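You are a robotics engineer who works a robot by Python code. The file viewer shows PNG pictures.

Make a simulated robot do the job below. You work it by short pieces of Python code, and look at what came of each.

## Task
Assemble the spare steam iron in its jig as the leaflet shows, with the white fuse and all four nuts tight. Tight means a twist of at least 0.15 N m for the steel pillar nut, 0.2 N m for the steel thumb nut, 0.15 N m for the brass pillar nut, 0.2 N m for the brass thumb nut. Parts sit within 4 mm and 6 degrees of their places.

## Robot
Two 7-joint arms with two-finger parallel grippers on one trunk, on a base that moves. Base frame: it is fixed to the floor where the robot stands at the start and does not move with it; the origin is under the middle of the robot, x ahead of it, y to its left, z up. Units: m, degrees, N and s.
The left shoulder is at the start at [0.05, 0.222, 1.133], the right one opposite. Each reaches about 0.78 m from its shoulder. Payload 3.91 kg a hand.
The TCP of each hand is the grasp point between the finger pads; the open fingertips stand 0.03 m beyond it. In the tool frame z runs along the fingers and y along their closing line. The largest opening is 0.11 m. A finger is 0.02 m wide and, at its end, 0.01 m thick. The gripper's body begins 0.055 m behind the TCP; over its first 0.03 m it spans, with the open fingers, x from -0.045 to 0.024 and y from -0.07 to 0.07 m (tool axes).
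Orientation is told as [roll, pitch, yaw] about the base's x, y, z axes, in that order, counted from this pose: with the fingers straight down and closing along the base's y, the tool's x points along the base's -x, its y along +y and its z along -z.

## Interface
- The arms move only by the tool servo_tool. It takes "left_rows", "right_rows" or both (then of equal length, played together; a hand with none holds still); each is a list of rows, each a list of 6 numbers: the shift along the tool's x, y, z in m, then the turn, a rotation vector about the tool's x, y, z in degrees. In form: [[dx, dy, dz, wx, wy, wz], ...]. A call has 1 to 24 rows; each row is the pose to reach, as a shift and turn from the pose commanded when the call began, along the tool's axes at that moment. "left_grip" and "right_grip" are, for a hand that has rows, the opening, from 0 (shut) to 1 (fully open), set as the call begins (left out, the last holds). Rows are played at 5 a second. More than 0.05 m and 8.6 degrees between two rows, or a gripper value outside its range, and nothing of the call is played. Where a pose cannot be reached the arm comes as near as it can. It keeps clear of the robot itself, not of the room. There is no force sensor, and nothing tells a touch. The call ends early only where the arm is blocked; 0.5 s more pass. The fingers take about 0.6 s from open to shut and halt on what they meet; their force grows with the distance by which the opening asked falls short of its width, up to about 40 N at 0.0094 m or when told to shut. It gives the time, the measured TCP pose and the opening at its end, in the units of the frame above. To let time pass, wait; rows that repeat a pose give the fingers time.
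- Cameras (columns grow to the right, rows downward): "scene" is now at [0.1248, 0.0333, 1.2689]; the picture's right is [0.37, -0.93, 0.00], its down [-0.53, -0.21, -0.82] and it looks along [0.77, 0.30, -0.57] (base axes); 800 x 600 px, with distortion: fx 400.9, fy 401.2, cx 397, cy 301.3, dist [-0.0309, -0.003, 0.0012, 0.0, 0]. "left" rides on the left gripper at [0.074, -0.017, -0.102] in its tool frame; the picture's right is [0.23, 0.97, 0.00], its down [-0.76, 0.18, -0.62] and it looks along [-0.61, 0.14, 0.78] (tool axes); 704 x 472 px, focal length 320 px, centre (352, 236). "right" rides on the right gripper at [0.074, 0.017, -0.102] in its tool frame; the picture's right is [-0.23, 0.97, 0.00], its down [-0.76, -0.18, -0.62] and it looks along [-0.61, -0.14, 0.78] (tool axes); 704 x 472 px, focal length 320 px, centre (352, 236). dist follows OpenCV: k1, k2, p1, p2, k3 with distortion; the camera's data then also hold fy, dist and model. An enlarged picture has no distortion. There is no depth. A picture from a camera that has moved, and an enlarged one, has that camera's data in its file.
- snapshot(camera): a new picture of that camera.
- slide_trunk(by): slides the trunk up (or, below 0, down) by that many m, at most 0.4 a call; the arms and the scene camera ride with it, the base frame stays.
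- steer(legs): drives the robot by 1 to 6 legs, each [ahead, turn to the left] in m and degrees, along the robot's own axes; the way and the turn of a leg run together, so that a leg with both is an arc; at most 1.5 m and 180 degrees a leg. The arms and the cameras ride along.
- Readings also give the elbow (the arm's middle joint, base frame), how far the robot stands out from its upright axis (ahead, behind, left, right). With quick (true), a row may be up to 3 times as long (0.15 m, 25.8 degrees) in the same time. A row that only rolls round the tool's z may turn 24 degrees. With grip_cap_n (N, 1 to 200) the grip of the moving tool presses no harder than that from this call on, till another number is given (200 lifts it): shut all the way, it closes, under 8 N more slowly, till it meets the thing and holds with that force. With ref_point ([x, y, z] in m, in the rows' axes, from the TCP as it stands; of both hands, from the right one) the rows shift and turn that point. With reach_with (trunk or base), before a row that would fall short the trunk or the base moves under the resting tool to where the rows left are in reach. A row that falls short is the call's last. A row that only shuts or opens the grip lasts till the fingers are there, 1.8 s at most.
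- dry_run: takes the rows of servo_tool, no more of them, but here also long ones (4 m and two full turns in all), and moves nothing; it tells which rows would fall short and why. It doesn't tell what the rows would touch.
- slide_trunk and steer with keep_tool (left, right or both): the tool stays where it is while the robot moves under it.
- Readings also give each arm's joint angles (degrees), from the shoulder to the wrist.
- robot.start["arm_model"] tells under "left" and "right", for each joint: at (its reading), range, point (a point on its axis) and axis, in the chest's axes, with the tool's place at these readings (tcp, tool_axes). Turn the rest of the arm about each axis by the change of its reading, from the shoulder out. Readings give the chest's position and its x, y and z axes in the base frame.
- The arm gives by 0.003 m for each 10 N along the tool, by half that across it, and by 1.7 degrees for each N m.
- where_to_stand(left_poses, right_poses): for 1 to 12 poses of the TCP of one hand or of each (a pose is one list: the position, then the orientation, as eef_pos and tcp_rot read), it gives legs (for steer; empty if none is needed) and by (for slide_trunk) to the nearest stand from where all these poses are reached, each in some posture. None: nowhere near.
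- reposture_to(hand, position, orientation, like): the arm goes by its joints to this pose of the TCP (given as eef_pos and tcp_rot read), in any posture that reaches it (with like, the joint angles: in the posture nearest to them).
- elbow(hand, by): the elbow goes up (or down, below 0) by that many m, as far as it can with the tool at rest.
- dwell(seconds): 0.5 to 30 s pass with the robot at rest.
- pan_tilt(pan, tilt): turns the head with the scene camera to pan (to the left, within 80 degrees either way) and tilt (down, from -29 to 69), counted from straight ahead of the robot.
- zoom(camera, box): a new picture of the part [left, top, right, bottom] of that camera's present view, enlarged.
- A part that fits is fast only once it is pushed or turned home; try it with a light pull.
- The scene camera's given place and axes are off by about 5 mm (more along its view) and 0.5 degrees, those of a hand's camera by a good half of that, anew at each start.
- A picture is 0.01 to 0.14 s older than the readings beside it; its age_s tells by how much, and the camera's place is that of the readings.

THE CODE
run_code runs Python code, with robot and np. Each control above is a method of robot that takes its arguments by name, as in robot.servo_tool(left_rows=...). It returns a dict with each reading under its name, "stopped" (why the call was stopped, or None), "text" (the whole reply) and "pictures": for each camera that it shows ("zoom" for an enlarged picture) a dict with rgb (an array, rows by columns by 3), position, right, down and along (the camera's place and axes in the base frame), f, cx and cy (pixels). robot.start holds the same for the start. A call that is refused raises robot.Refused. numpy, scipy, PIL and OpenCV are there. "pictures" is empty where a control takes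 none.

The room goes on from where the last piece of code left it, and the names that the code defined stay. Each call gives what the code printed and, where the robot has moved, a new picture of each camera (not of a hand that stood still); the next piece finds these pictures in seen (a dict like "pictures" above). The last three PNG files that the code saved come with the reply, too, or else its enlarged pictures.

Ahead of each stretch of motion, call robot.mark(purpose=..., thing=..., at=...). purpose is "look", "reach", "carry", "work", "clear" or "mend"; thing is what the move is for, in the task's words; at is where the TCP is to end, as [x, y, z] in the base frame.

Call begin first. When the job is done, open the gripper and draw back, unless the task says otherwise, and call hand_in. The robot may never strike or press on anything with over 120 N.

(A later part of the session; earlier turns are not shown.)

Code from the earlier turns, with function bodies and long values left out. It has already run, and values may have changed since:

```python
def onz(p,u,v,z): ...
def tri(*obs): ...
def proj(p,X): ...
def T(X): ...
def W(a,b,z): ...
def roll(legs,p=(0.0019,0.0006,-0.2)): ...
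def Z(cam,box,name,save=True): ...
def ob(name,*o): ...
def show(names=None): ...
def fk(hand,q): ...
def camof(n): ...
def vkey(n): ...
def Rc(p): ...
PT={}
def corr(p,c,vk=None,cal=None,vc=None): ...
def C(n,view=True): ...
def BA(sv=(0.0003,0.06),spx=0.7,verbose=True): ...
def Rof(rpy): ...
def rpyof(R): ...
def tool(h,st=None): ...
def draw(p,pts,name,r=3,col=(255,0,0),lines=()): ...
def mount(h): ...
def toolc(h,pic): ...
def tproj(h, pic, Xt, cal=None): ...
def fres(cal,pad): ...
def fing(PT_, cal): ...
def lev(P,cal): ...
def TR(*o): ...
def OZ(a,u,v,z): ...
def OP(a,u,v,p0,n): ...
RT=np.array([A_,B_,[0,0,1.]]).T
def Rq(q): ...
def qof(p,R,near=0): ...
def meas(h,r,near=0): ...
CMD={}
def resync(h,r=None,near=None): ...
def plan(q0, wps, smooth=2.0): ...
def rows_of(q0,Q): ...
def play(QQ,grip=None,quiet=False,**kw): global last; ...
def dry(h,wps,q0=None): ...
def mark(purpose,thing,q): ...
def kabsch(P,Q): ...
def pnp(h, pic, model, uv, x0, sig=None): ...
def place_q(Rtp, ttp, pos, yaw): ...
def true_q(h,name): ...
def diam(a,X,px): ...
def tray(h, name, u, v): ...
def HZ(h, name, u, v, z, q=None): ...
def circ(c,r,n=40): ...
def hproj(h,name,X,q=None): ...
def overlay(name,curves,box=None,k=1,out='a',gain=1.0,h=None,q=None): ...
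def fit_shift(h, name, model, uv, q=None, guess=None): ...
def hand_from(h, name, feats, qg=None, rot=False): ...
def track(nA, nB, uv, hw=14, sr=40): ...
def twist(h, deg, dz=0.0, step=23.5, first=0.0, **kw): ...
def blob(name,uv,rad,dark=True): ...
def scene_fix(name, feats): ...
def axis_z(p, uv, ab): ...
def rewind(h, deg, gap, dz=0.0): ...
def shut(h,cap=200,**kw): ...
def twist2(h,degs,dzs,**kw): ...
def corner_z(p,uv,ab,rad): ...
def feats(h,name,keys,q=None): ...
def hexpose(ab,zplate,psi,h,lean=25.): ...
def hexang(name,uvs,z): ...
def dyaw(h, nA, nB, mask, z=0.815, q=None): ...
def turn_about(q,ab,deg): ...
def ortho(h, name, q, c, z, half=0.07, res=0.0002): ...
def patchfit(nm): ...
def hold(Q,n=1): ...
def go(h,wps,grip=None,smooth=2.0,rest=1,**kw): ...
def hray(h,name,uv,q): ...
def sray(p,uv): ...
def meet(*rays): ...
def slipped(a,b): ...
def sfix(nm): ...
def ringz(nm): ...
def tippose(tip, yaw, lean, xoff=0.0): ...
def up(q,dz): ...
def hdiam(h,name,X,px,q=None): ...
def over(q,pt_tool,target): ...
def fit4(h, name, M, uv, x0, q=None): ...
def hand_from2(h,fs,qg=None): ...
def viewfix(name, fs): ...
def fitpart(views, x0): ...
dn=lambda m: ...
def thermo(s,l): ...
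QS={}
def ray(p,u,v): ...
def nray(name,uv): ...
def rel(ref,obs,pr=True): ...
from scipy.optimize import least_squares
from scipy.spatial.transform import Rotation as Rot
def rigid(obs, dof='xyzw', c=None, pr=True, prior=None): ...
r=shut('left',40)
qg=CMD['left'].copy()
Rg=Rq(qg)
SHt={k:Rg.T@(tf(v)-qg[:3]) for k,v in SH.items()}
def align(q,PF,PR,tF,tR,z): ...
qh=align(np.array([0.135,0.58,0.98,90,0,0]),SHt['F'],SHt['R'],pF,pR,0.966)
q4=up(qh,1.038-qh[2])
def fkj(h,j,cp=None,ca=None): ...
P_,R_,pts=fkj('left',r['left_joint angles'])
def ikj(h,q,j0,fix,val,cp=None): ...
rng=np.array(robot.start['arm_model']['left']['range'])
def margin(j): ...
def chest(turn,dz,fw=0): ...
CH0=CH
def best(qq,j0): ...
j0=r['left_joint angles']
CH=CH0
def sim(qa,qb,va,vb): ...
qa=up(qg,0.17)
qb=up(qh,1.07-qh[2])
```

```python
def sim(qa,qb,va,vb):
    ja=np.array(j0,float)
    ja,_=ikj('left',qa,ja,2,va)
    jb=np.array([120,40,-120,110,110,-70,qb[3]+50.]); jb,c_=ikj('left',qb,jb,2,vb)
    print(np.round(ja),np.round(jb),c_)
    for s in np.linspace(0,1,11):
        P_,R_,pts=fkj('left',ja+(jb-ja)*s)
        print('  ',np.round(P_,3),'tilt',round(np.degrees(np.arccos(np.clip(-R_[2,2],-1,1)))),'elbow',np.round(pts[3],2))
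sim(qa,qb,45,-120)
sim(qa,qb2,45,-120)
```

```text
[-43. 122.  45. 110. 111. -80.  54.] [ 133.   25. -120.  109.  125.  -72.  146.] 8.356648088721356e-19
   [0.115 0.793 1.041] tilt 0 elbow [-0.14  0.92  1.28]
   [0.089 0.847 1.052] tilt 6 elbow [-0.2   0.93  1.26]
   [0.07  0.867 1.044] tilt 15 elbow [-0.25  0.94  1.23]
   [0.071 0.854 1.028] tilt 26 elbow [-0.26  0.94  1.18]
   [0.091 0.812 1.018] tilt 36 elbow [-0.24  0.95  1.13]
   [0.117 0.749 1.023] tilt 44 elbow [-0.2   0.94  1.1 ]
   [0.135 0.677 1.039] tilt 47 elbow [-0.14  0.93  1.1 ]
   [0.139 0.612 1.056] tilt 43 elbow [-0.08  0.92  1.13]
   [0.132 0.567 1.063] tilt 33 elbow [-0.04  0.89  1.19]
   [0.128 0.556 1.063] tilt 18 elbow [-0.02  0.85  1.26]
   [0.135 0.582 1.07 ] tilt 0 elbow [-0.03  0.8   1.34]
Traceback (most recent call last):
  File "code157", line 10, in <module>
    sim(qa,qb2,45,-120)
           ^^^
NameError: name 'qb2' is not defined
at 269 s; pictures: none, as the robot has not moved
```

```python
rngR=np.array(robot.start['arm_model']['right']['range']); print(rngR.tolist())
def bestR(qq,j0=[84,10,-97,70,-87,80,60]):
    j=np.array(j0,float);b=(-99,None)
    j[6]=np.degrees(np.arctan2(qq[1]-0.1,qq[0]+0.0))-qq[3]-180
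    for v in (-80,-100,-120,-135):
        j,c_=ikj('right',qq,j,2,v)
        m=np.min(np.minimum(j-rngR[:,0],rngR[:,1]-j)[:6])
        if c_<0.5 and m>b[0] and j[3]>25: b=(m,j.copy())
    return b
RP={'cpick':np.array([0.359,0.351,0.85,-270,0,-4.2]),'hpick':np.array([0.396,0.074,0.855,-180,0,0]),'rear':np.array([0.1356,0.636,0.975,-90,0,0]),'yel':np.array([0.1356,0.667,0.975,-90,0,0]),'nut':np.array([0.07,0.215,0.85,-90,0,0])}
for turn,fw in ((0,0),(-8,0),(-8,0.04),(-13,0.04),(0,0.06),(-5,0.08),(0,-0.08),(-8,-0.05)):
  for dz in (-0.08,-0.15):
    CH=CH0; CH=chest(turn,dz,fw)
    out=[best(qq,j0) for qq in (qg,q4,qh,up(qh,-0.095))]
    CH=CH0; CH=chest(turn,-0.03,fw)
    oR={k:bestR(v) for k,v in RP.items()} if dz==-0.08 else {}
    print(turn,fw,dz,[round(o[0]) for o in out],{k:(round(v[0]),None if v[1] is None else (round(v[1][1]),round(v[1][3]))) for k,v in oR.items()})
CH=CH0
```

```text
[[-66.0, 170.0], [-23.0, 147.0], [-147.0, 147.0], [2.0, 144.0], [-164.0, 164.0], [-115.0, 115.0], [-172.0, 172.0]]
0 0 -0.08 [17, 0, -2, -4] {'cpick': (41, (31, 69)), 'hpick': (38, (52, 51)), 'rear': (12, (-11, 73)), 'yel': (5, (-18, 62)), 'nut': (-1, (81, 145))}
0 0 -0.15 [21, -2, -3, -3] {}
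-8 0 -0.08 [25, 10, 6, 3] {'cpick': (40, (17, 56)), 'hpick': (33, (34, 35)), 'rear': (1, (-22, 63)), 'yel': (-6, (-29, 51)), 'nut': (5, (68, 139))}
-8 0 -0.15 [26, 8, 7, 7] {}
-8 0.04 -0.08 [17, 13, 8, 4] {'cpick': (41, (24, 72)), 'hpick': (38, (46, 57)), 'rear': (2, (-21, 72)), 'yel': (-5, (-28, 61)), 'nut': (-3, (72, 147))}
-8 0.04 -0.15 [18, 11, 9, 8] {}
-13 0.04 -0.08 [-3, 17, 11, 4] {'cpick': (37, (14, 64)), 'hpick': (37, (36, 49)), 'rear': (-5, (-28, 66)), 'yel': (-12, (-35, 54)), 'nut': (1, (64, 143))}
-13 0.04 -0.15 [-3, 16, 13, 10] {}
0 0.06 -0.08 [18, 4, 0, -3] {'cpick': (42, (41, 89)), 'hpick': (39, (66, 73)), 'rear': (13, (-10, 86)), 'yel': (7, (-16, 77)), 'nut': (-12, (89, 156))}
0 0.06 -0.15 [19, 2, 0, -1] {}
-5 0.08 -0.08 [10, 11, 5, -2] {'cpick': (42, (34, 89)), 'hpick': (39, (61, 75)), 'rear': (5, (-18, 83)), 'yel': (-1, (-24, 74)), 'nut': (-12, (81, 156))}
-5 0.08 -0.15 [11, 9, 7, 4] {}
0 -0.08 -0.08 [8, -6, -8, -9] {'cpick': (-99, None), 'hpick': (-99, None), 'rear': (5, (-18, 47)), 'yel': (-6, (-29, 28)), 'nut': (15, (71, 129))}
0 -0.08 -0.15 [12, -9, -10, -8] {}
-8 -0.05 -0.08 [21, 6, 3, 1] {'cpick': (-99, None), 'hpick': (-99, None), 'rear': (-2, (-25, 47)), 'yel': (-13, (-36, 29)), 'nut': (15, (63, 129))}
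-8 -0.05 -0.15 [26, 4, 3, 3] {}
at 269 s; pictures: none, as the robot has not moved
```

```python
SHpts=np.array([Rg.T@(np.array(p_)-qg[:3]) for p_ in [(0.021,0.784,0.799),(0.216,0.751,0.799),(0.207,0.852,0.799),(0.12,0.742,0.799),(0.11,0.846,0.799),(0.06,0.755,0.799),(0.055,0.82,0.799)]])
def sim(qa,qb,va,vb,pr=True):
    ja=np.array(j0,float)
    ja,_=ikj('left',qa,ja,2,va)
    jb=np.array([120,40,-120,110,110,-70,qb[3]+50.]); jb,c_=ikj('left',qb,jb,2,vb)
    print(np.round(ja),np.round(jb),round(c_,2))
    for s in np.linspace(0,1,9):
        P_,R_,pts=fkj('left',ja+(jb-ja)*s); S_=P_+SHpts@R_.T
        print('  ',np.round(P_,3),'tilt',round(np.degrees(np.arccos(np.clip(-R_[2,2],-1,1)))),'low',np.round(S_[S_[:,2].argmin()],3),'minb',np.round(S_[S_[:,1].argmin()],3))
    return jb
qa=up(qg,0.10); qa[3]=15
for qb in ([0.12,0.77,1.04,60,0,0],[0.125,0.73,1.05,70,0,0]):
    jb=sim(qa,np.array(qb),38,-125)
```

```text
[-49. 124.  38. 112. 105. -68.  46.] [ 129.   57. -125.  111.  108.  -82.   95.] 0.0
   [0.115 0.793 0.971] tilt 0 low [0.024 0.768 0.899] minb [0.128 0.744 0.899]
   [0.082 0.868 0.998] tilt 3 low [0.007 0.817 0.921] minb [0.055 0.81  0.923]
   [0.05  0.9   0.998] tilt 6 low [0.016 0.931 0.921] minb [-0.004  0.824  0.925]
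   [0.041 0.893 0.982] tilt 13 low [0.056 0.987 0.892] minb [0.003 0.799 0.92 ]
   [0.056 0.857 0.968] tilt 21 low [0.067 0.937 0.865] minb [0.023 0.753 0.921]
   [0.082 0.809 0.969] tilt 25 low [0.094 0.881 0.859] minb [0.044 0.703 0.931]
   [0.104 0.768 0.983] tilt 22 low [0.116 0.842 0.876] minb [0.058 0.666 0.944]
   [0.116 0.752 1.006] tilt 14 low [0.128 0.841 0.91 ] minb [0.065 0.658 0.954]
   [0.12 0.77 1.04] tilt 0 low [0.063 0.737 0.968] minb [0.073 0.688 0.968]
[-49. 124.  38. 112. 105. -68.  46.] [ 131.   51. -125.  113.  112.  -80.  110.] 0.0
   [0.115 0.793 0.971] tilt 0 low [0.024 0.768 0.899] minb [0.128 0.744 0.899]
   [0.082 0.866 0.997] tilt 3 low [0.01  0.81  0.921] minb [0.058 0.805 0.923]
   [0.053 0.892 0.995] tilt 9 low [0.077 0.993 0.915] minb [0.005 0.808 0.925]
   [0.049 0.876 0.979] tilt 18 low [0.058 0.963 0.882] minb [0.02  0.774 0.925]
   [0.07 0.83 0.97] tilt 26 low [0.073 0.9   0.859] minb [0.046 0.719 0.934]
   [0.096 0.773 0.977] tilt 29 low [0.098 0.834 0.861] minb [0.067 0.66  0.951]
   [0.115 0.726 0.995] tilt 26 low [0.114 0.792 0.882] minb [0.076 0.617 0.966]
   [0.123 0.708 1.017] tilt 16 low [0.119 0.794 0.918] minb [0.081 0.606 0.971]
   [0.125 0.73  1.05 ] tilt 0 low [0.074 0.748 0.978] minb [0.092 0.641 0.978]
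at 269 s; pictures: none, as the robot has not moved
```

```python
print('wall foot',np.round(OZ('s_all',165,545,0.0),2),np.round(OZ('s_all',130,595,0.0),2))
qa=np.array([0.117,0.79,1.055,35,0,0])
wps=[(up(qg,0.012),0.008),(np.array([qg[0],qg[1],0.93,12,0,0]),0.03),(qa,0.04)]
dry('left',wps)
mark('carry','cover',qh)
r=go('left',wps,rest=1)
Z('left',[230,60,490,300],'l_s3'); QS['l_s3']=CMD['left'].copy()
for uv in [(377,129),(327,312)]: print(track('l_s2','l_s3',uv,hw=30,sr=40))
```

```text
wall foot [0.01 1.14 0.  ] [-0.11  1.17  0.  ]
9 rows; every row is in reach
t=271.2 left cmd [ 0.117  0.79   1.055 35.     0.     0.   ] err mm [-0.3  0.6  0.5] deg [-0.   -0.11  0.16] gap 0.0314 j [-33.3, 128.6, 33.7, 109.8, 118.5, -74.4, 60.8]
(array([383.0864, 147.4045]), 0.37617433071136475)
(array([326.7612, 319.7191]), 0.4676766097545624)
at 271 s; pictures: scene, left, l_s3.png
```

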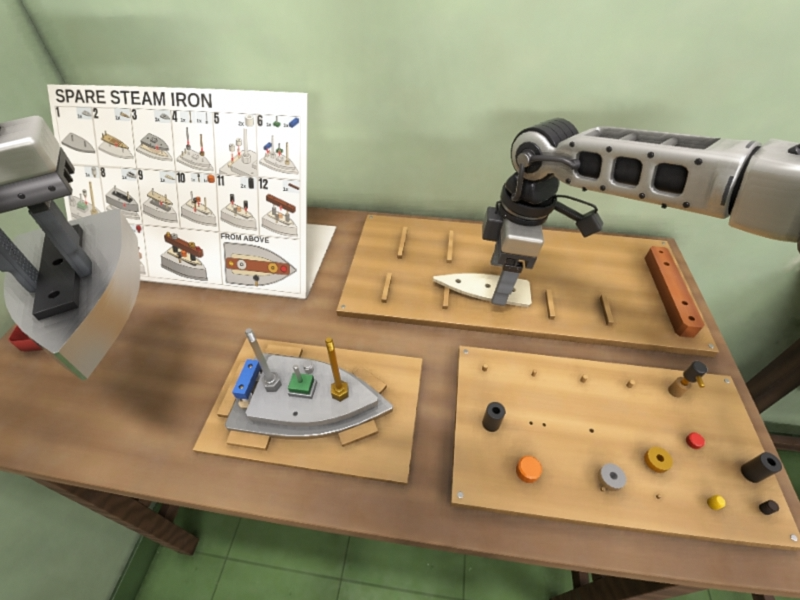

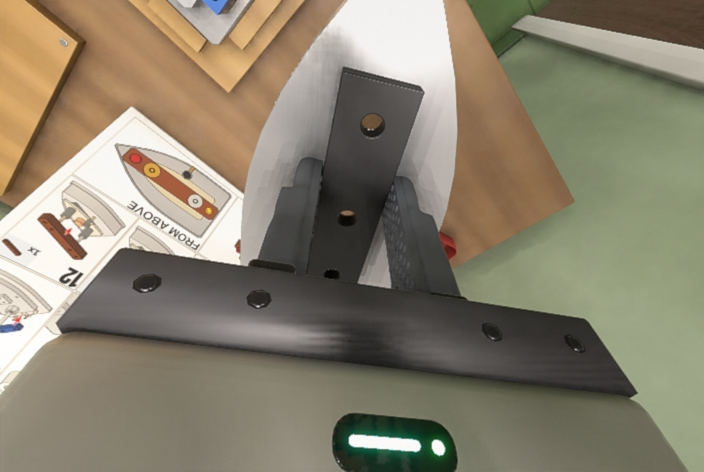

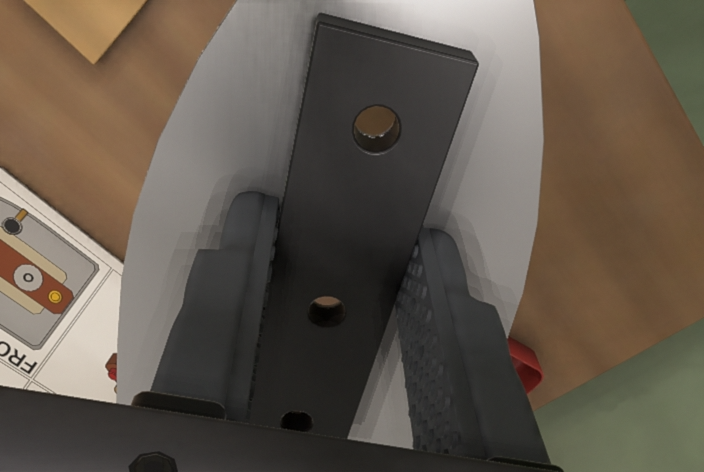

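```python
CH=(r['chest position'],r['chest axes']); j0=r['left_joint angles']; print(CH[0])
qb=np.array([0.122,0.755,1.06,65,0,0])
jb=sim(CMD['left'],qb,j0[2],-125)
yo=np.degrees(np.arctan2(RT[1,0],RT[0,0])); print(yo)
```

```text
[0.2257, 0.2439, 1.1605]
[-34. 129.  34. 110. 118. -74.  61.] [ 132.   54. -125.  111.  112.  -83.  101.] 0.0
   [0.117 0.79  1.055] tilt 0 low [0.167 0.887 0.983] minb [0.088 0.73  0.983]
   [0.079 0.864 1.072] tilt 5 low [0.041 0.894 0.996] minb [0.028 0.786 0.998]
   [0.048 0.896 1.06 ] tilt 11 low [0.05  0.994 0.974] minb [0.021 0.799 0.996]
   [0.042 0.888 1.034] tilt 20 low [0.036 0.97  0.932] minb [0.028 0.779 0.987]
   [0.06  0.851 1.014] tilt 27 low [0.055 0.917 0.901] minb [0.047 0.737 0.982]
   [0.087 0.801 1.009] tilt 30 low [0.084 0.861 0.893] minb [0.064 0.687 0.985]
   [0.108 0.757 1.018] tilt 26 low [0.106 0.825 0.905] minb [0.072 0.648 0.988]
   [0.119 0.738 1.033] tilt 15 low [0.118 0.825 0.935] minb [0.075 0.638 0.986]
   [0.122 0.755 1.06 ] tilt 0 low [0.117 0.864 0.988] minb [0.082 0.669 0.988]
16.8
at 271 s; pictures: none, as the robot has not moved
```

```python
mark('carry','cover',qh)
r=robot.reposture_to(hand='left',position=[float(v) for v in W(*qb[:3])],orientation=[0,0,float(qb[3]+yo)],like=[float(v) for v in jb])
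print(r['text'])
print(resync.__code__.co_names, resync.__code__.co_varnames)
```

```text
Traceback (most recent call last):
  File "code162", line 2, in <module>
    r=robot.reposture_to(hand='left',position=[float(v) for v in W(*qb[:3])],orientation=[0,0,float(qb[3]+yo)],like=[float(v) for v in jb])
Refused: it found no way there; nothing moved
at 271 s; pictures: scene
```

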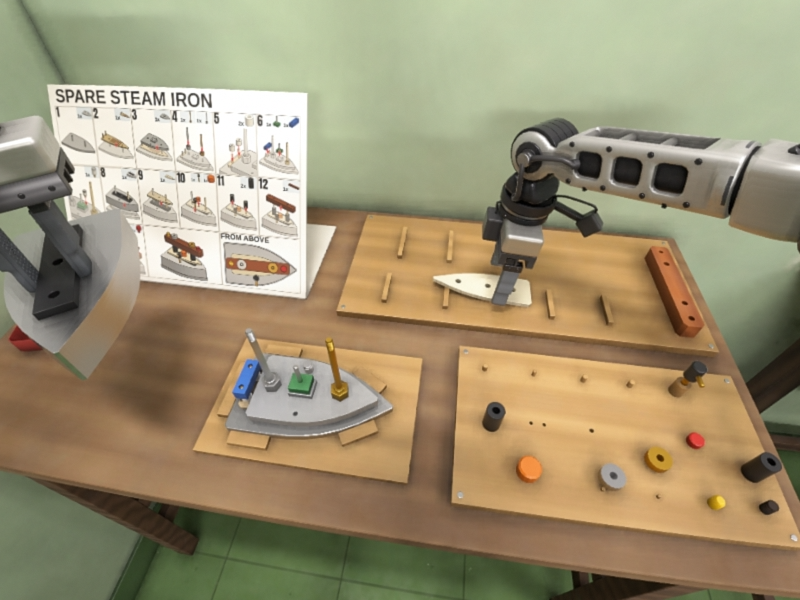

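```python
for qq,v in (([0.122,0.765,1.085,60,0,0],-138),([0.122,0.765,1.07,60,0,0],-142)):
    jb=sim(CMD['left'],np.array(qq),j0[2],v)
```

```text
[-34. 129.  34. 110. 118. -74.  61.] [ 145.   50. -138.  109.  120.  -80.   90.] 0.0
   [0.117 0.79  1.055] tilt 0 low [0.167 0.887 0.983] minb [0.088 0.73  0.983]
   [0.078 0.866 1.073] tilt 6 low [0.041 0.894 0.996] minb [0.028 0.786 1.   ]
   [0.048 0.894 1.059] tilt 15 low [0.055 0.988 0.968] minb [0.021 0.795 0.999]
   [0.049 0.878 1.032] tilt 25 low [0.052 0.953 0.925] minb [0.032 0.768 0.993]
   [0.073 0.833 1.017] tilt 33 low [0.08  0.889 0.899] minb [0.051 0.718 0.994]
   [0.1   0.777 1.018] tilt 35 low [0.111 0.828 0.898] minb [0.064 0.665 1.001]
   [0.117 0.735 1.031] tilt 29 low [0.131 0.796 0.915] minb [0.067 0.631 1.004]
   [0.124 0.729 1.05 ] tilt 16 low [0.137 0.812 0.95 ] minb [0.069 0.634 1.003]
   [0.122 0.765 1.085] tilt 0 low [0.127 0.874 1.013] minb [0.075 0.683 1.013]
[-34. 129.  34. 110. 118. -74.  61.] [ 145.   48. -142.  110.  121.  -76.   89.] 0.0
   [0.117 0.79  1.055] tilt 0 low [0.167 0.887 0.983] minb [0.088 0.73  0.983]
   [0.078 0.866 1.07 ] tilt 6 low [0.041 0.894 0.993] minb [0.028 0.786 0.998]
   [0.049 0.892 1.054] tilt 15 low [0.056 0.985 0.961] minb [0.022 0.793 0.995]
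   [0.051 0.874 1.025] tilt 26 low [0.055 0.946 0.916] minb [0.034 0.762 0.987]
   [0.076 0.824 1.009] tilt 34 low [0.084 0.879 0.89 ] minb [0.054 0.709 0.988]
   [0.103 0.766 1.009] tilt 36 low [0.115 0.815 0.888] minb [0.066 0.654 0.994]
   [0.118 0.724 1.02 ] tilt 30 low [0.132 0.783 0.904] minb [0.067 0.62  0.995]
   [0.124 0.722 1.036] tilt 17 low [0.138 0.804 0.935] minb [0.068 0.627 0.99 ]
   [0.122 0.765 1.07 ] tilt 0 low [0.127 0.874 0.998] minb [0.075 0.683 0.998]
at 271 s; pictures: none, as the robot has not moved
```

```python
mark('carry','cover',qh)
for qq,v in (([0.122,0.765,1.095,60,0,0],-130),([0.122,0.765,1.12,60,0,0],-125)):
    qb=np.array(qq,float); jb=sim(CMD['left'],qb,j0[2],v)
    try:
        r=robot.reposture_to(hand='left',position=[float(v) for v in W(*qb[:3])],orientation=[0,0,float(qb[3]+yo)],like=[float(v) for v in jb])
        print(r['text']); break
    except robot.Refused as ex: print('refused',ex)
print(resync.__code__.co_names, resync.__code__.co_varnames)
```

```text
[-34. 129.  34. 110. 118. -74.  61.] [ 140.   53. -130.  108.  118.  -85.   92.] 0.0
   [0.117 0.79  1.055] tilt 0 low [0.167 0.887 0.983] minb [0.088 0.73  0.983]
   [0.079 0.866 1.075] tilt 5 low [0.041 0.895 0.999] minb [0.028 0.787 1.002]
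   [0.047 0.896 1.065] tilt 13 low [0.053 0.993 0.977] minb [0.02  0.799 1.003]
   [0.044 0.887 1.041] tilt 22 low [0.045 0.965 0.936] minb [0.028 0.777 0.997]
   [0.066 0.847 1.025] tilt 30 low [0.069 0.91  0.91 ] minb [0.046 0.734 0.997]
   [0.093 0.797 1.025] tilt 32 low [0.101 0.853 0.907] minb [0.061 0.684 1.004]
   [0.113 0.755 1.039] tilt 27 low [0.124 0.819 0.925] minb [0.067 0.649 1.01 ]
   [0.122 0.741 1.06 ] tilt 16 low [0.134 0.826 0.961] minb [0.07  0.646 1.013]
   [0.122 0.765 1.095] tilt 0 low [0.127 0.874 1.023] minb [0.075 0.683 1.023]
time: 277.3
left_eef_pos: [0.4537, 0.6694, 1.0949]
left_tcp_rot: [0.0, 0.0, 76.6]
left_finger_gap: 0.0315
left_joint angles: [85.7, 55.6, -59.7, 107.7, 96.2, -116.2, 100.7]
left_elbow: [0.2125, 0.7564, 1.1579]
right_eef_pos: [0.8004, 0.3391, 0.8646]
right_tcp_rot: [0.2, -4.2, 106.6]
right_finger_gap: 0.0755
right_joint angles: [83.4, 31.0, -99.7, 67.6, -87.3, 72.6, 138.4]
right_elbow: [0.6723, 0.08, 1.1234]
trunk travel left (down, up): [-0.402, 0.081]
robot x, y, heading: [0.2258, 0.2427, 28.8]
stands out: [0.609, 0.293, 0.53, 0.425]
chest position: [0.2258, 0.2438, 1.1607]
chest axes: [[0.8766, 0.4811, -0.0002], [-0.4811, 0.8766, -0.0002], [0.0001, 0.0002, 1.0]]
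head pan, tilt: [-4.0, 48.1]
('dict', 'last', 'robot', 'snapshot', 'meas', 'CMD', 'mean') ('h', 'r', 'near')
at 277 s; pictures: scene, left
```

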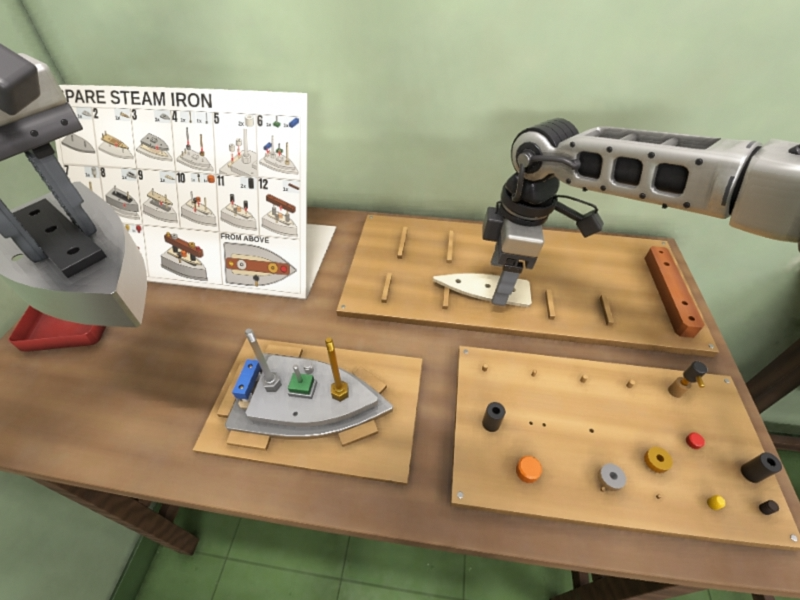

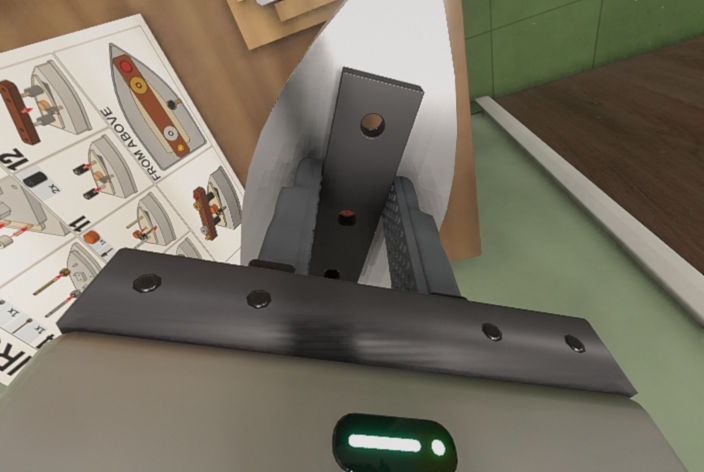

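```python
print(np.round(T(np.array(r['left_eef_pos'])),4),qb)
CMD['left']=qb.copy()
q4=up(qh,1.043-qh[2]); q4[1]+=0.02; q4[3]-=2
wps=[(np.array([0.126,0.72,1.06,68,0,0]),0.04),(q4,0.04),(up(qh,0.037),0.02),(up(qh,0.003),0.012)]
Q=plan(CMD['left'],wps); print(np.round(Q[:,:4],3))
dry('left',wps+[(up(qh,-0.095),0.04)])
```

```text
[0.1229 0.7645 1.0949] [ 0.122  0.765  1.095 60.     0.     0.   ]
[[ 0.123  0.757  1.089 61.376]
 [ 0.125  0.735  1.073 65.319]
 [ 0.128  0.701  1.059 71.249]
 [ 0.131  0.663  1.052 77.657]
 [ 0.133  0.626  1.046 83.884]
 [ 0.135  0.599  1.037 88.078]
 [ 0.135  0.586  1.025 89.68 ]
 [ 0.135  0.582  1.013 90.079]
 [ 0.135  0.582  1.001 90.084]
 [ 0.135  0.582  0.993 90.084]
 [ 0.135  0.582  0.99  90.084]]
14 rows; every row is in reach
at 277 s; pictures: scene
```

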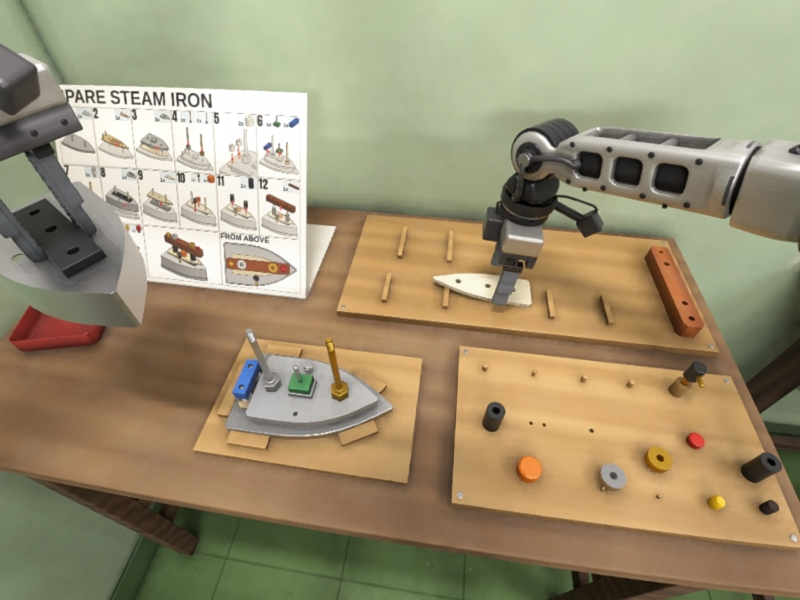

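```python
mark('carry','cover',qh)
r=go('left',wps,rest=1)
Z('left',[230,60,490,300],'l_s4'); QS['l_s4']=CMD['left'].copy()
Z('scene',[190,240,410,450],'s_s4')
Z('left',[342,100,402,150],'l_s4z'); QS['l_s4z']=CMD['left'].copy()
```

```text
t=279.8 left cmd [ 0.1355  0.5822  0.99   90.0839  0.      0.    ] err mm [ 0.6  0.3 -1. ] deg [-0.08  0.1  -0.  ] gap 0.0316 j [77.1, 29.8, -71.6, 112.5, 84.1, -105.2, 158.1]
at 280 s; pictures: scene, left, l_s4.png, s_s4.png, l_s4z.png
```

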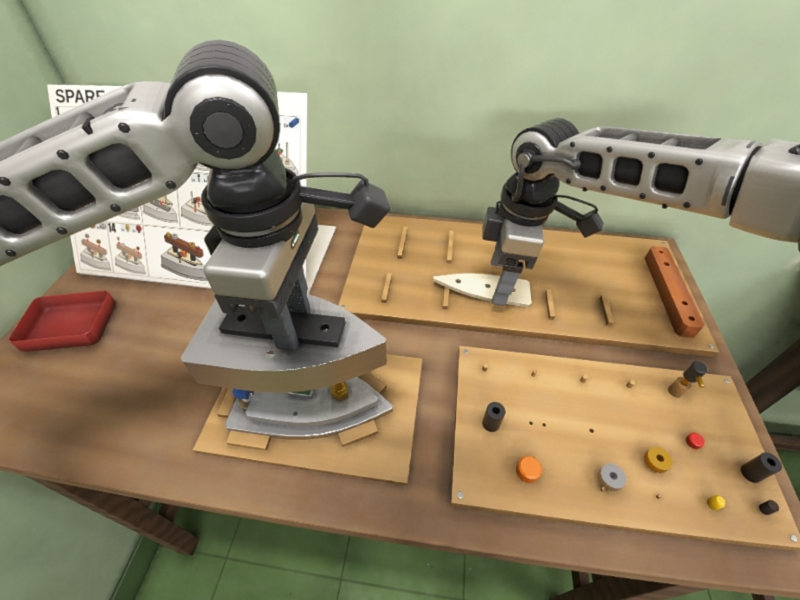

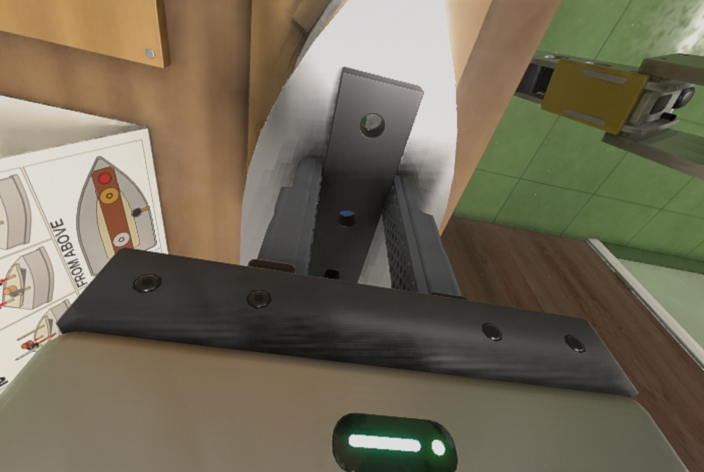

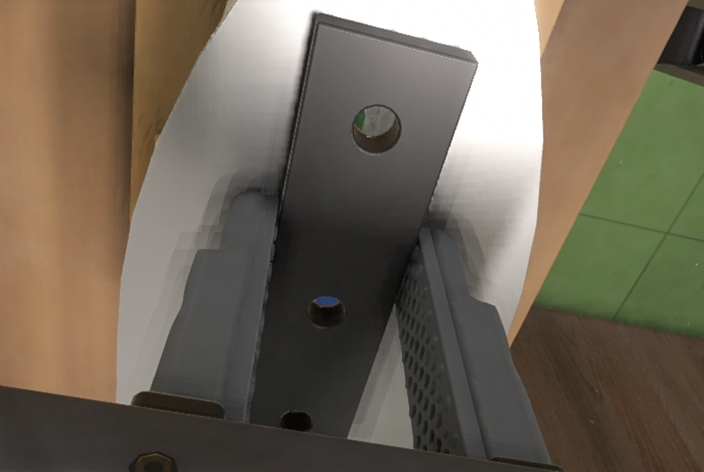

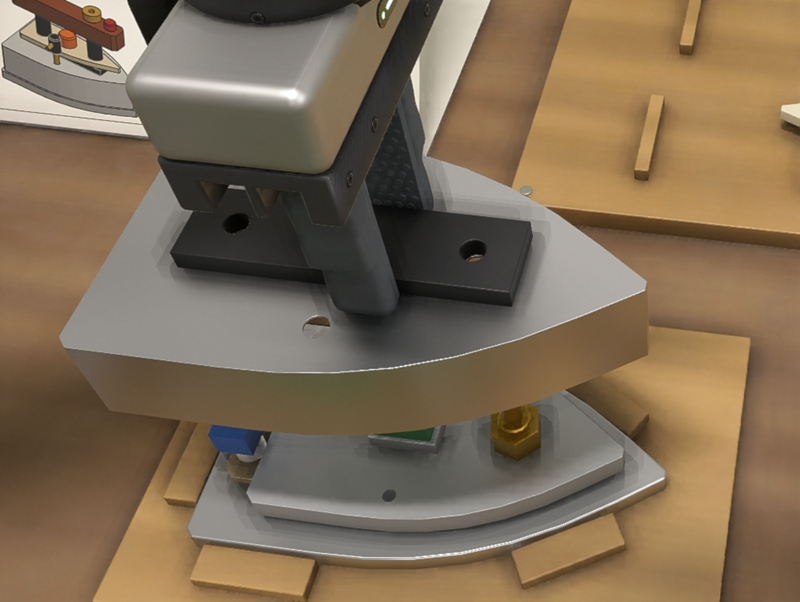

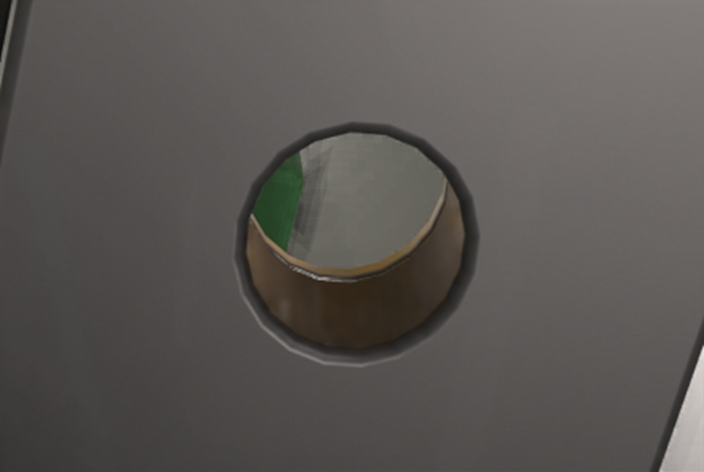

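```python
Z('scene',[225,295,345,385],'s_s5')
Z('left',[111,23,191,83],'l_s5'); QS['l_s5']=CMD['left'].copy()
print('near hole',np.round(OZ('s_s4',389,495,0.8366),4),'scr5',np.round(OZ('s_s4',526,191,0.8151),4))
for k,uv in [('F',(473,250)),('R',(236,222))]:
    print(k,[np.round(OZ('s_s4',*uv,z),4) for z in (0.968,0.969)])
```

```text
near hole [0.1017 0.5957 0.8366] scr5 [0.2932 0.5844 0.8151]
F [array([0.1351, 0.55  , 0.968 ]), array([0.1343, 0.5497, 0.969 ])]
R [array([0.1356, 0.6369, 0.968 ]), array([0.1349, 0.6363, 0.969 ])]
at 280 s; pictures: s_s5.png, l_s5.png
```

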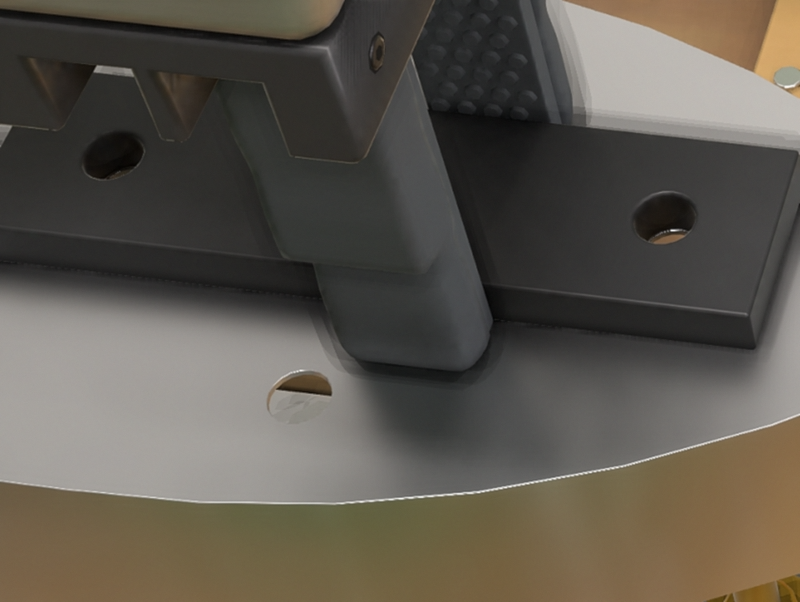

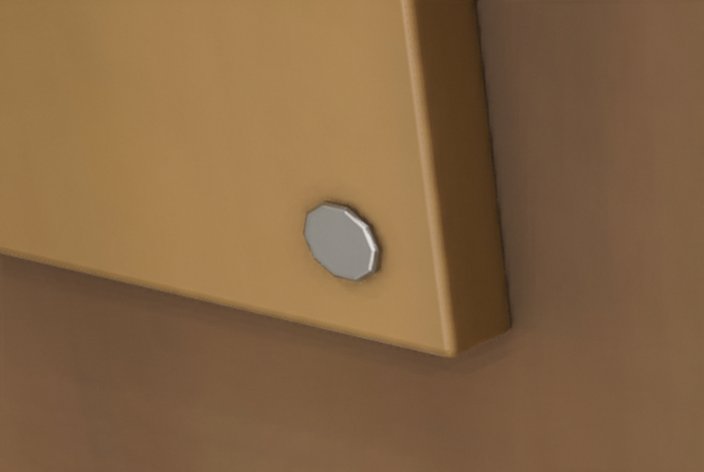

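```python
print('scr5 by hand cam',np.round(HZ('left','l_s5',340,242,0.8151),4),np.round(T(PT['scr5']),4),'scene',np.round(OZ('s_s5',788,77,0.8151),4))
q=CMD['left']
for k,uv in [('F',(665,218)),('R',(114,155))]:
    print(k,[np.round(OZ('s_s5',*uv,z),4) for z in (0.967,0.968,0.969)],'nominal',np.round(q[:3]+Rq(q)@SHt[k],4))
print('side',np.round(OZ('s_s5',300,397,0.9587),4))
print('pillars same cam',np.round(OZ('s_p0',127,107,0.9475),4),np.round(OZ('s_p0',660,166,0.9475),4))
# camera drift between s_p0 and now, on static things
for nm,X in [('hNear',T(PT['jg_hNear'])),('scr5',T(PT['scr5']))]:
    print(nm,np.round(proj(C('s_s4'),W(*X)),1))
print(C('s_p0')['position'],C('s_s5')['position'])
```

```text
scr5 by hand cam [0.295  0.5844 0.8151] [0.294  0.5849 0.8151] scene [0.2941 0.5846 0.8151]
F [array([0.1357, 0.5503, 0.967 ]), array([0.135 , 0.5499, 0.968 ]), array([0.1342, 0.5496, 0.969 ])] nominal [0.1355 0.549  0.969 ]
R [array([0.1359, 0.6371, 0.967 ]), array([0.1351, 0.6364, 0.968 ]), array([0.1344, 0.6358, 0.969 ])] nominal [0.1357 0.6358 0.969 ]
side [0.1023 0.5971 0.9587]
pillars same cam [0.1351 0.6353 0.9475] [0.1356 0.5486 0.9475]
hNear [387.1 494.6]
scr5 [525.4 189.9]
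[0.3349 0.2983 1.2797] [0.335  0.2984 1.2792]
at 280 s; pictures: none, as the robot has not moved
```

```python
q0=CMD['left'].copy(); q0[0]+=0.0003; q0[1]-=0.0009
qd=up(q0,-0.017)
mark('carry','cover',qd)
r=go('left',[(up(q0,-0.004),0.004),(qd,0.004)],rest=1,smooth=0.5)
Z('scene',[225,295,345,385],'s_s6')
Z('left',[230,60,490,300],'l_s6'); QS['l_s6']=CMD['left'].copy()
```

```text
t=281.1 left cmd [ 0.1358  0.5813  0.973  90.0839  0.      0.    ] err mm [-0.3  0.1 -0.1] deg [-0.08  0.1  -0.  ] gap 0.0316 j [77.9, 30.6, -76.0, 112.4, 83.3, -101.1, 158.0]
at 281 s; pictures: scene, left, s_s6.png, l_s6.png
```

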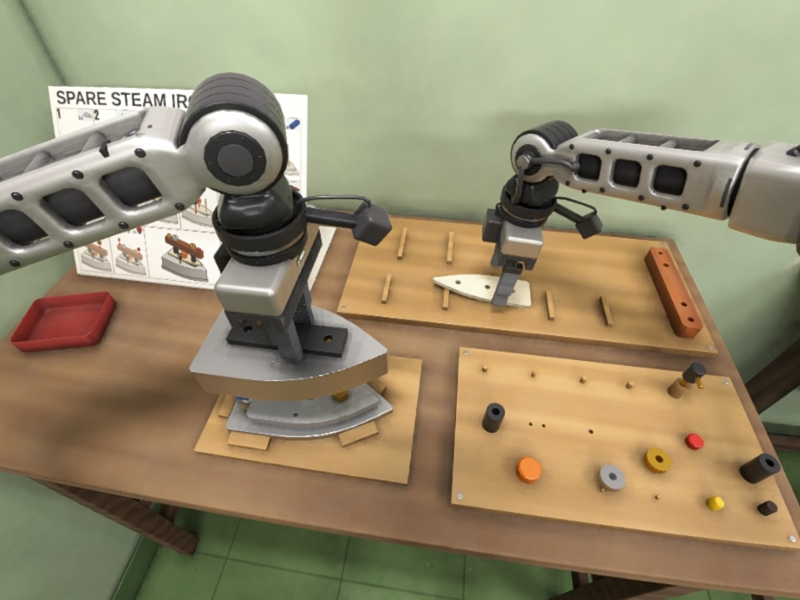

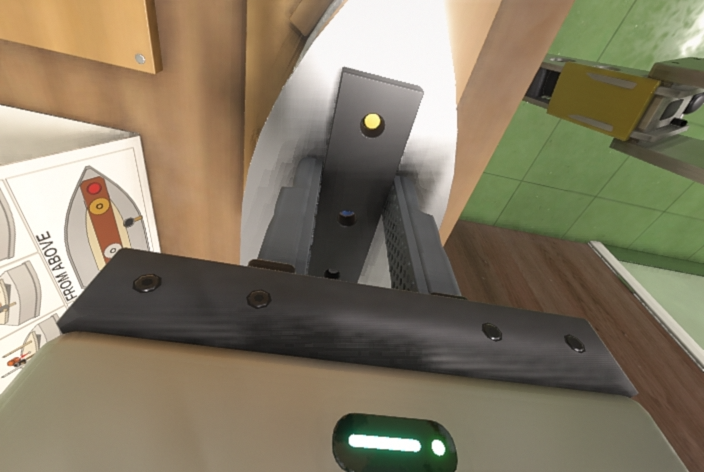

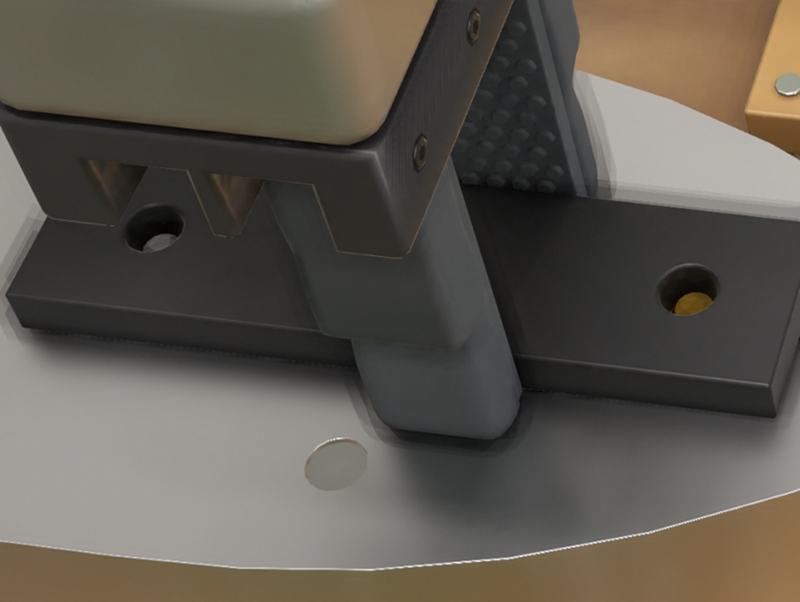

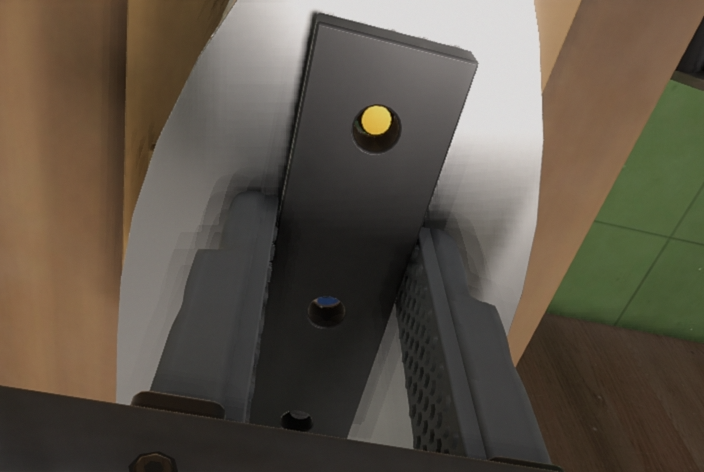

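```python
q0=CMD['left'].copy()
qd=q0.copy(); qd[2]=0.8935
mark('carry','cover',qd)
r=go('left',[(up(qd,0.022),0.014),(qd,0.007)],rest=1)
Z('scene',[210,340,410,450],'s_s7')
Z('left',[230,60,490,300],'l_s7'); QS['l_s7']=CMD['left'].copy()
```

```text
t=283.4 left cmd [ 0.1358  0.5813  0.8935 90.0839  0.      0.    ] err mm [-0.5 -0.7  0.6] deg [-0.08  0.1   0.3 ] gap 0.0316 j [69.4, 31.3, -81.6, 110.5, 73.0, -93.4, 155.4]
at 283 s; pictures: scene, left, s_s7.png, l_s7.png
```

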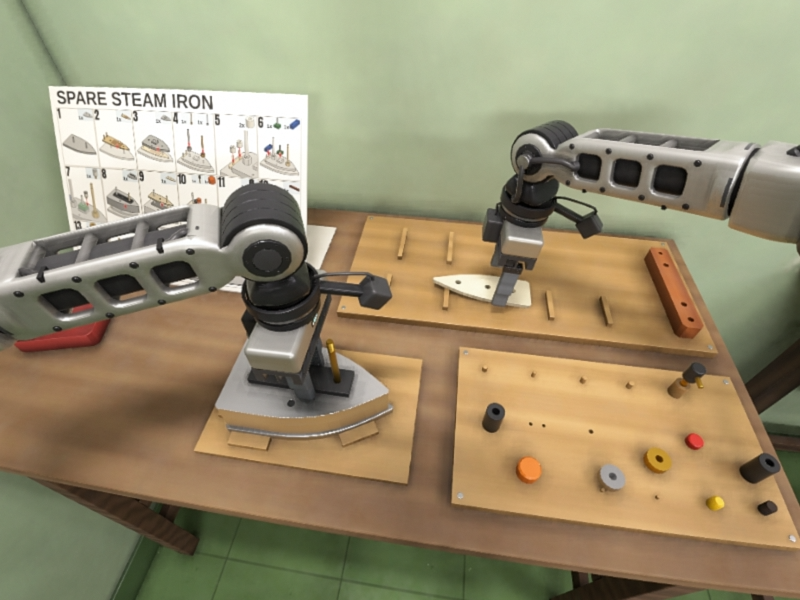

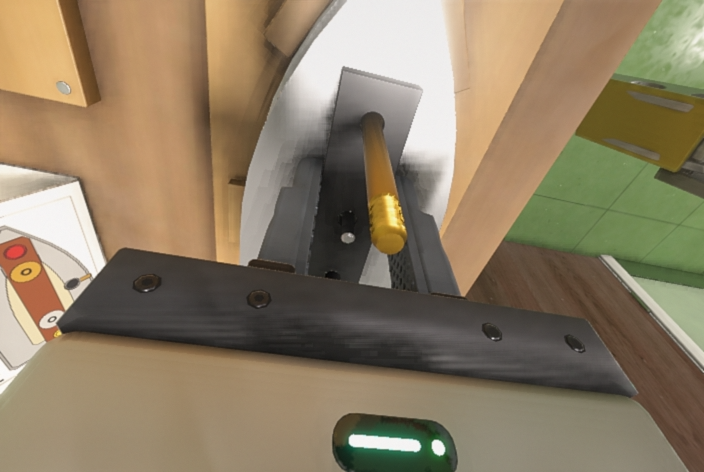

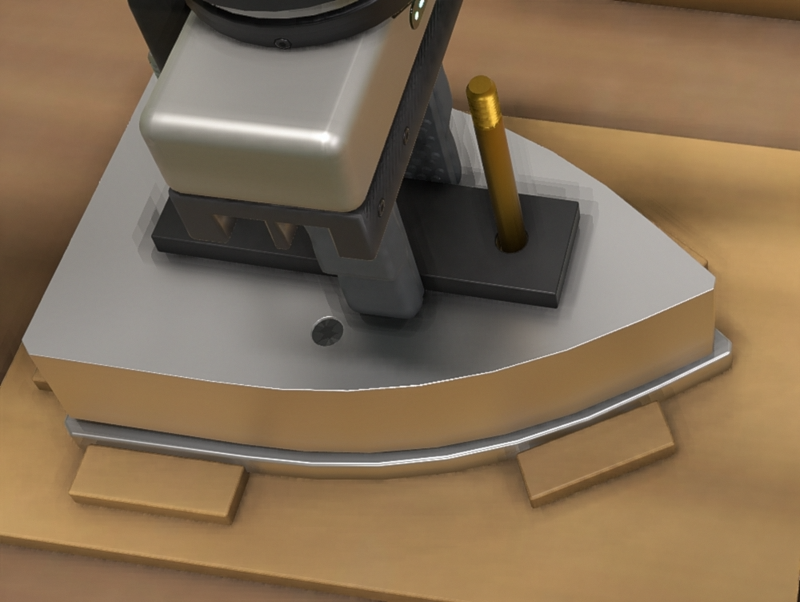

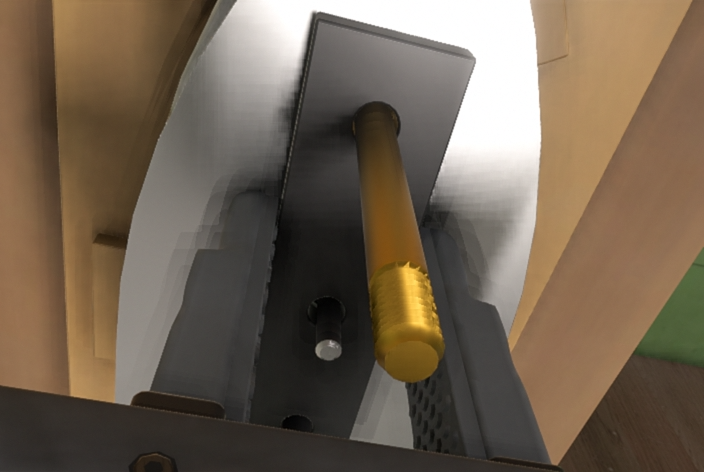

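```python
print('side hole',axis_z(C('s_s7'),(327,331),(0.1017,0.5963)),'F',axis_z(C('s_s7'),(511,241),(0.1354,0.549)))
qd=up(CMD['left'],-0.0042)
mark('carry','cover',qd)
r=go('left',[(qd,0.002)],rest=1,smooth=0.5)
Z('scene',[210,340,410,450],'s_s8')
Z('left',[230,60,490,300],'l_s8'); QS['l_s8']=CMD['left'].copy()
for uv in [(327,331),(560,300),(713,280),(30,345),(150,490),(600,460)]: print(uv,track('s_s7','s_s8',uv,hw=22,sr=30))
```

```text
side hole (np.float64(0.8645820597426768), array([ 0.0003, -0.0004])) F (np.float64(0.8698963916784626), array([-0.0001,  0.0002]))
t=284.3 left cmd [ 0.1358  0.5813  0.8893 90.0839  0.      0.    ] err mm [0.8 0.4 1.2] deg [-0.08  0.    0.4 ] gap 0.0316 j [69.1, 31.2, -81.8, 110.4, 72.5, -93.1, 155.3]
(327, 331) (array([329.1946, 335.5791]), 0.9723214507102966)
(560, 300) (array([560.1623, 301.655 ]), 0.9963453412055969)
(713, 280) (array([712.735 , 279.5467]), 0.9647903442382812)
(30, 345) (array([ 37.0557, 352.8409]), 0.927053689956665)
(150, 490) (array([151.1531, 489.9817]), 0.995053231716156)
(600, 460) (array([599.1392, 460.0453]), 0.9958982467651367)
at 284 s; pictures: scene, s_s8.png, l_s8.png
```

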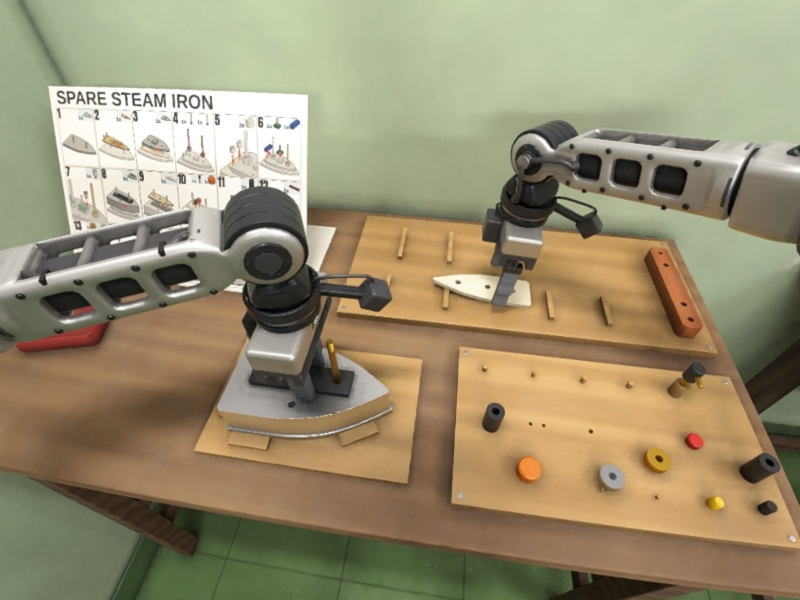

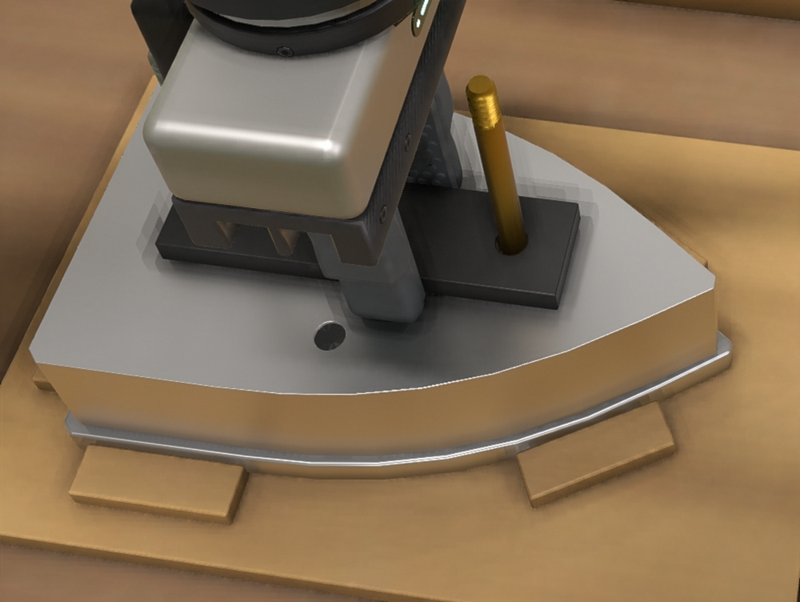

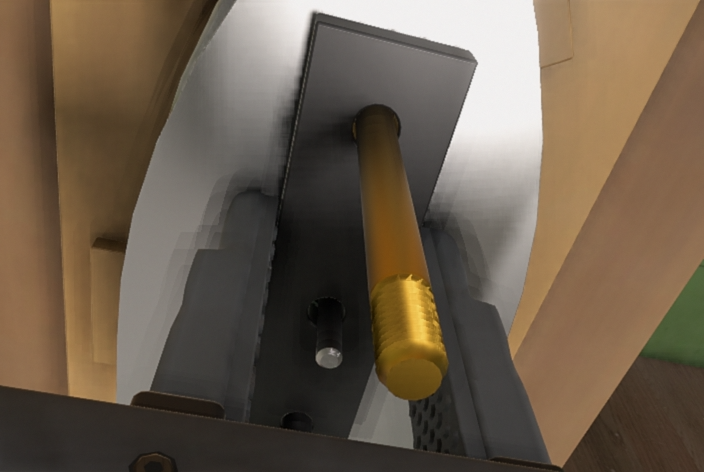

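```python
def shell_model():
    # points measured on the table, moved to the nominal seat
    P={'F':OZ('s_sh',275,355,0.8487),'R':OZ('s_sh',387,149,0.8487),'S':OZ('s_sh',264,248,0.8393),'c1':OZ('s_sh',368,113,0.8487),'c3':OZ('s_sh',299,404,0.8487),'c4':OZ('s_sh',206,400,0.8487),'tipn':OZ('s_sh',188,543,0.8393),'rn':OZ('s_sh',314,79,0.8393)}
    d=P['R']-P['F']; ang=np.arctan2(0.0868,0.0002)-np.arctan2(d[1],d[0]); Rz=Rot.from_euler('z',ang).as_matrix()
    m=(P['F']+P['R'])/2
    return {k:Rz@(v-m)+np.array([0.1354,0.5924,0.8702]) for k,v in P.items()}
SM=shell_model()
for k,v in SM.items(): print(k,np.round(v,4),np.round(proj(C('s_s8'),W(*v)),1))
```

```text
F [0.1353 0.5488 0.8702] [512.1 240.1]
R [0.1355 0.636  0.8702] [230.3 204.1]
S [0.1025 0.596  0.8608] [329.6 335.2]
c1 [0.1203 0.6529 0.8702] [157.6 240.9]
c3 [0.1522 0.5315 0.8702] [581.2 198.7]
c4 [0.1203 0.5316 0.8702] [557.7 292.3]
tipn [0.1328 0.4878 0.8608] [714.5 289.1]
rn [0.0827 0.6761 0.8608] [ 38.3 361.8]
at 284 s; pictures: none, as the robot has not moved
```

```python
Z('left',[0,0,704,472],'l_full',save=False)
KP=[(0.1355,0.549,0.87),(0.1355,0.549,0.96),(0.1355,0.636,0.87),(0.1355,0.636,0.96),(0.1355,0.667,0.94),(0.1355,0.52,0.94),(0.10,0.596,0.86)]
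for qq in ([-0.01,0.78,1.07,-10,-12,14],[-0.01,0.78,1.06,-30,-14,18],[0.0,0.79,1.05,10,-15,20],[0.0,0.79,1.05,0,-15,20]):
    qq=np.array(qq,float)
    print(qq,[tuple(np.round(hproj('left','l_full',np.array(p_),qq)).astype(int).ravel().tolist()) for p_ in KP])
    q1=up(CMD['left'],0.105)
    dry('left',[(q1,0.03),(np.array([0.11,0.63,1.03,70,-3,4]),0.04),(qq,0.045)])
```

```text
[ -0.01   0.78   1.07 -10.   -12.    14.  ] [(210, 149), (166, 197), (275, 161), (241, 212), (277, 205), (154, 180), (241, 125)]
18 rows; every row is in reach
[ -0.01   0.78   1.06 -30.   -14.    18.  ] [(260, 177), (232, 232), (317, 172), (294, 231), (324, 216), (221, 219), (278, 148)]
21 rows; every row is in reach
[  0.     0.79   1.05  10.   -15.    20.  ] [(192, 78), (121, 110), (259, 119), (201, 160), (243, 166), (113, 87), (236, 67)]
16 rows; every row is in reach
[  0.     0.79   1.05   0.   -15.    20.  ] [(203, 107), (144, 148), (269, 135), (219, 182), (259, 182), (135, 128), (241, 89)]
17 rows; every row is in reach
at 284 s; pictures: scene, 557_zoom.png
```

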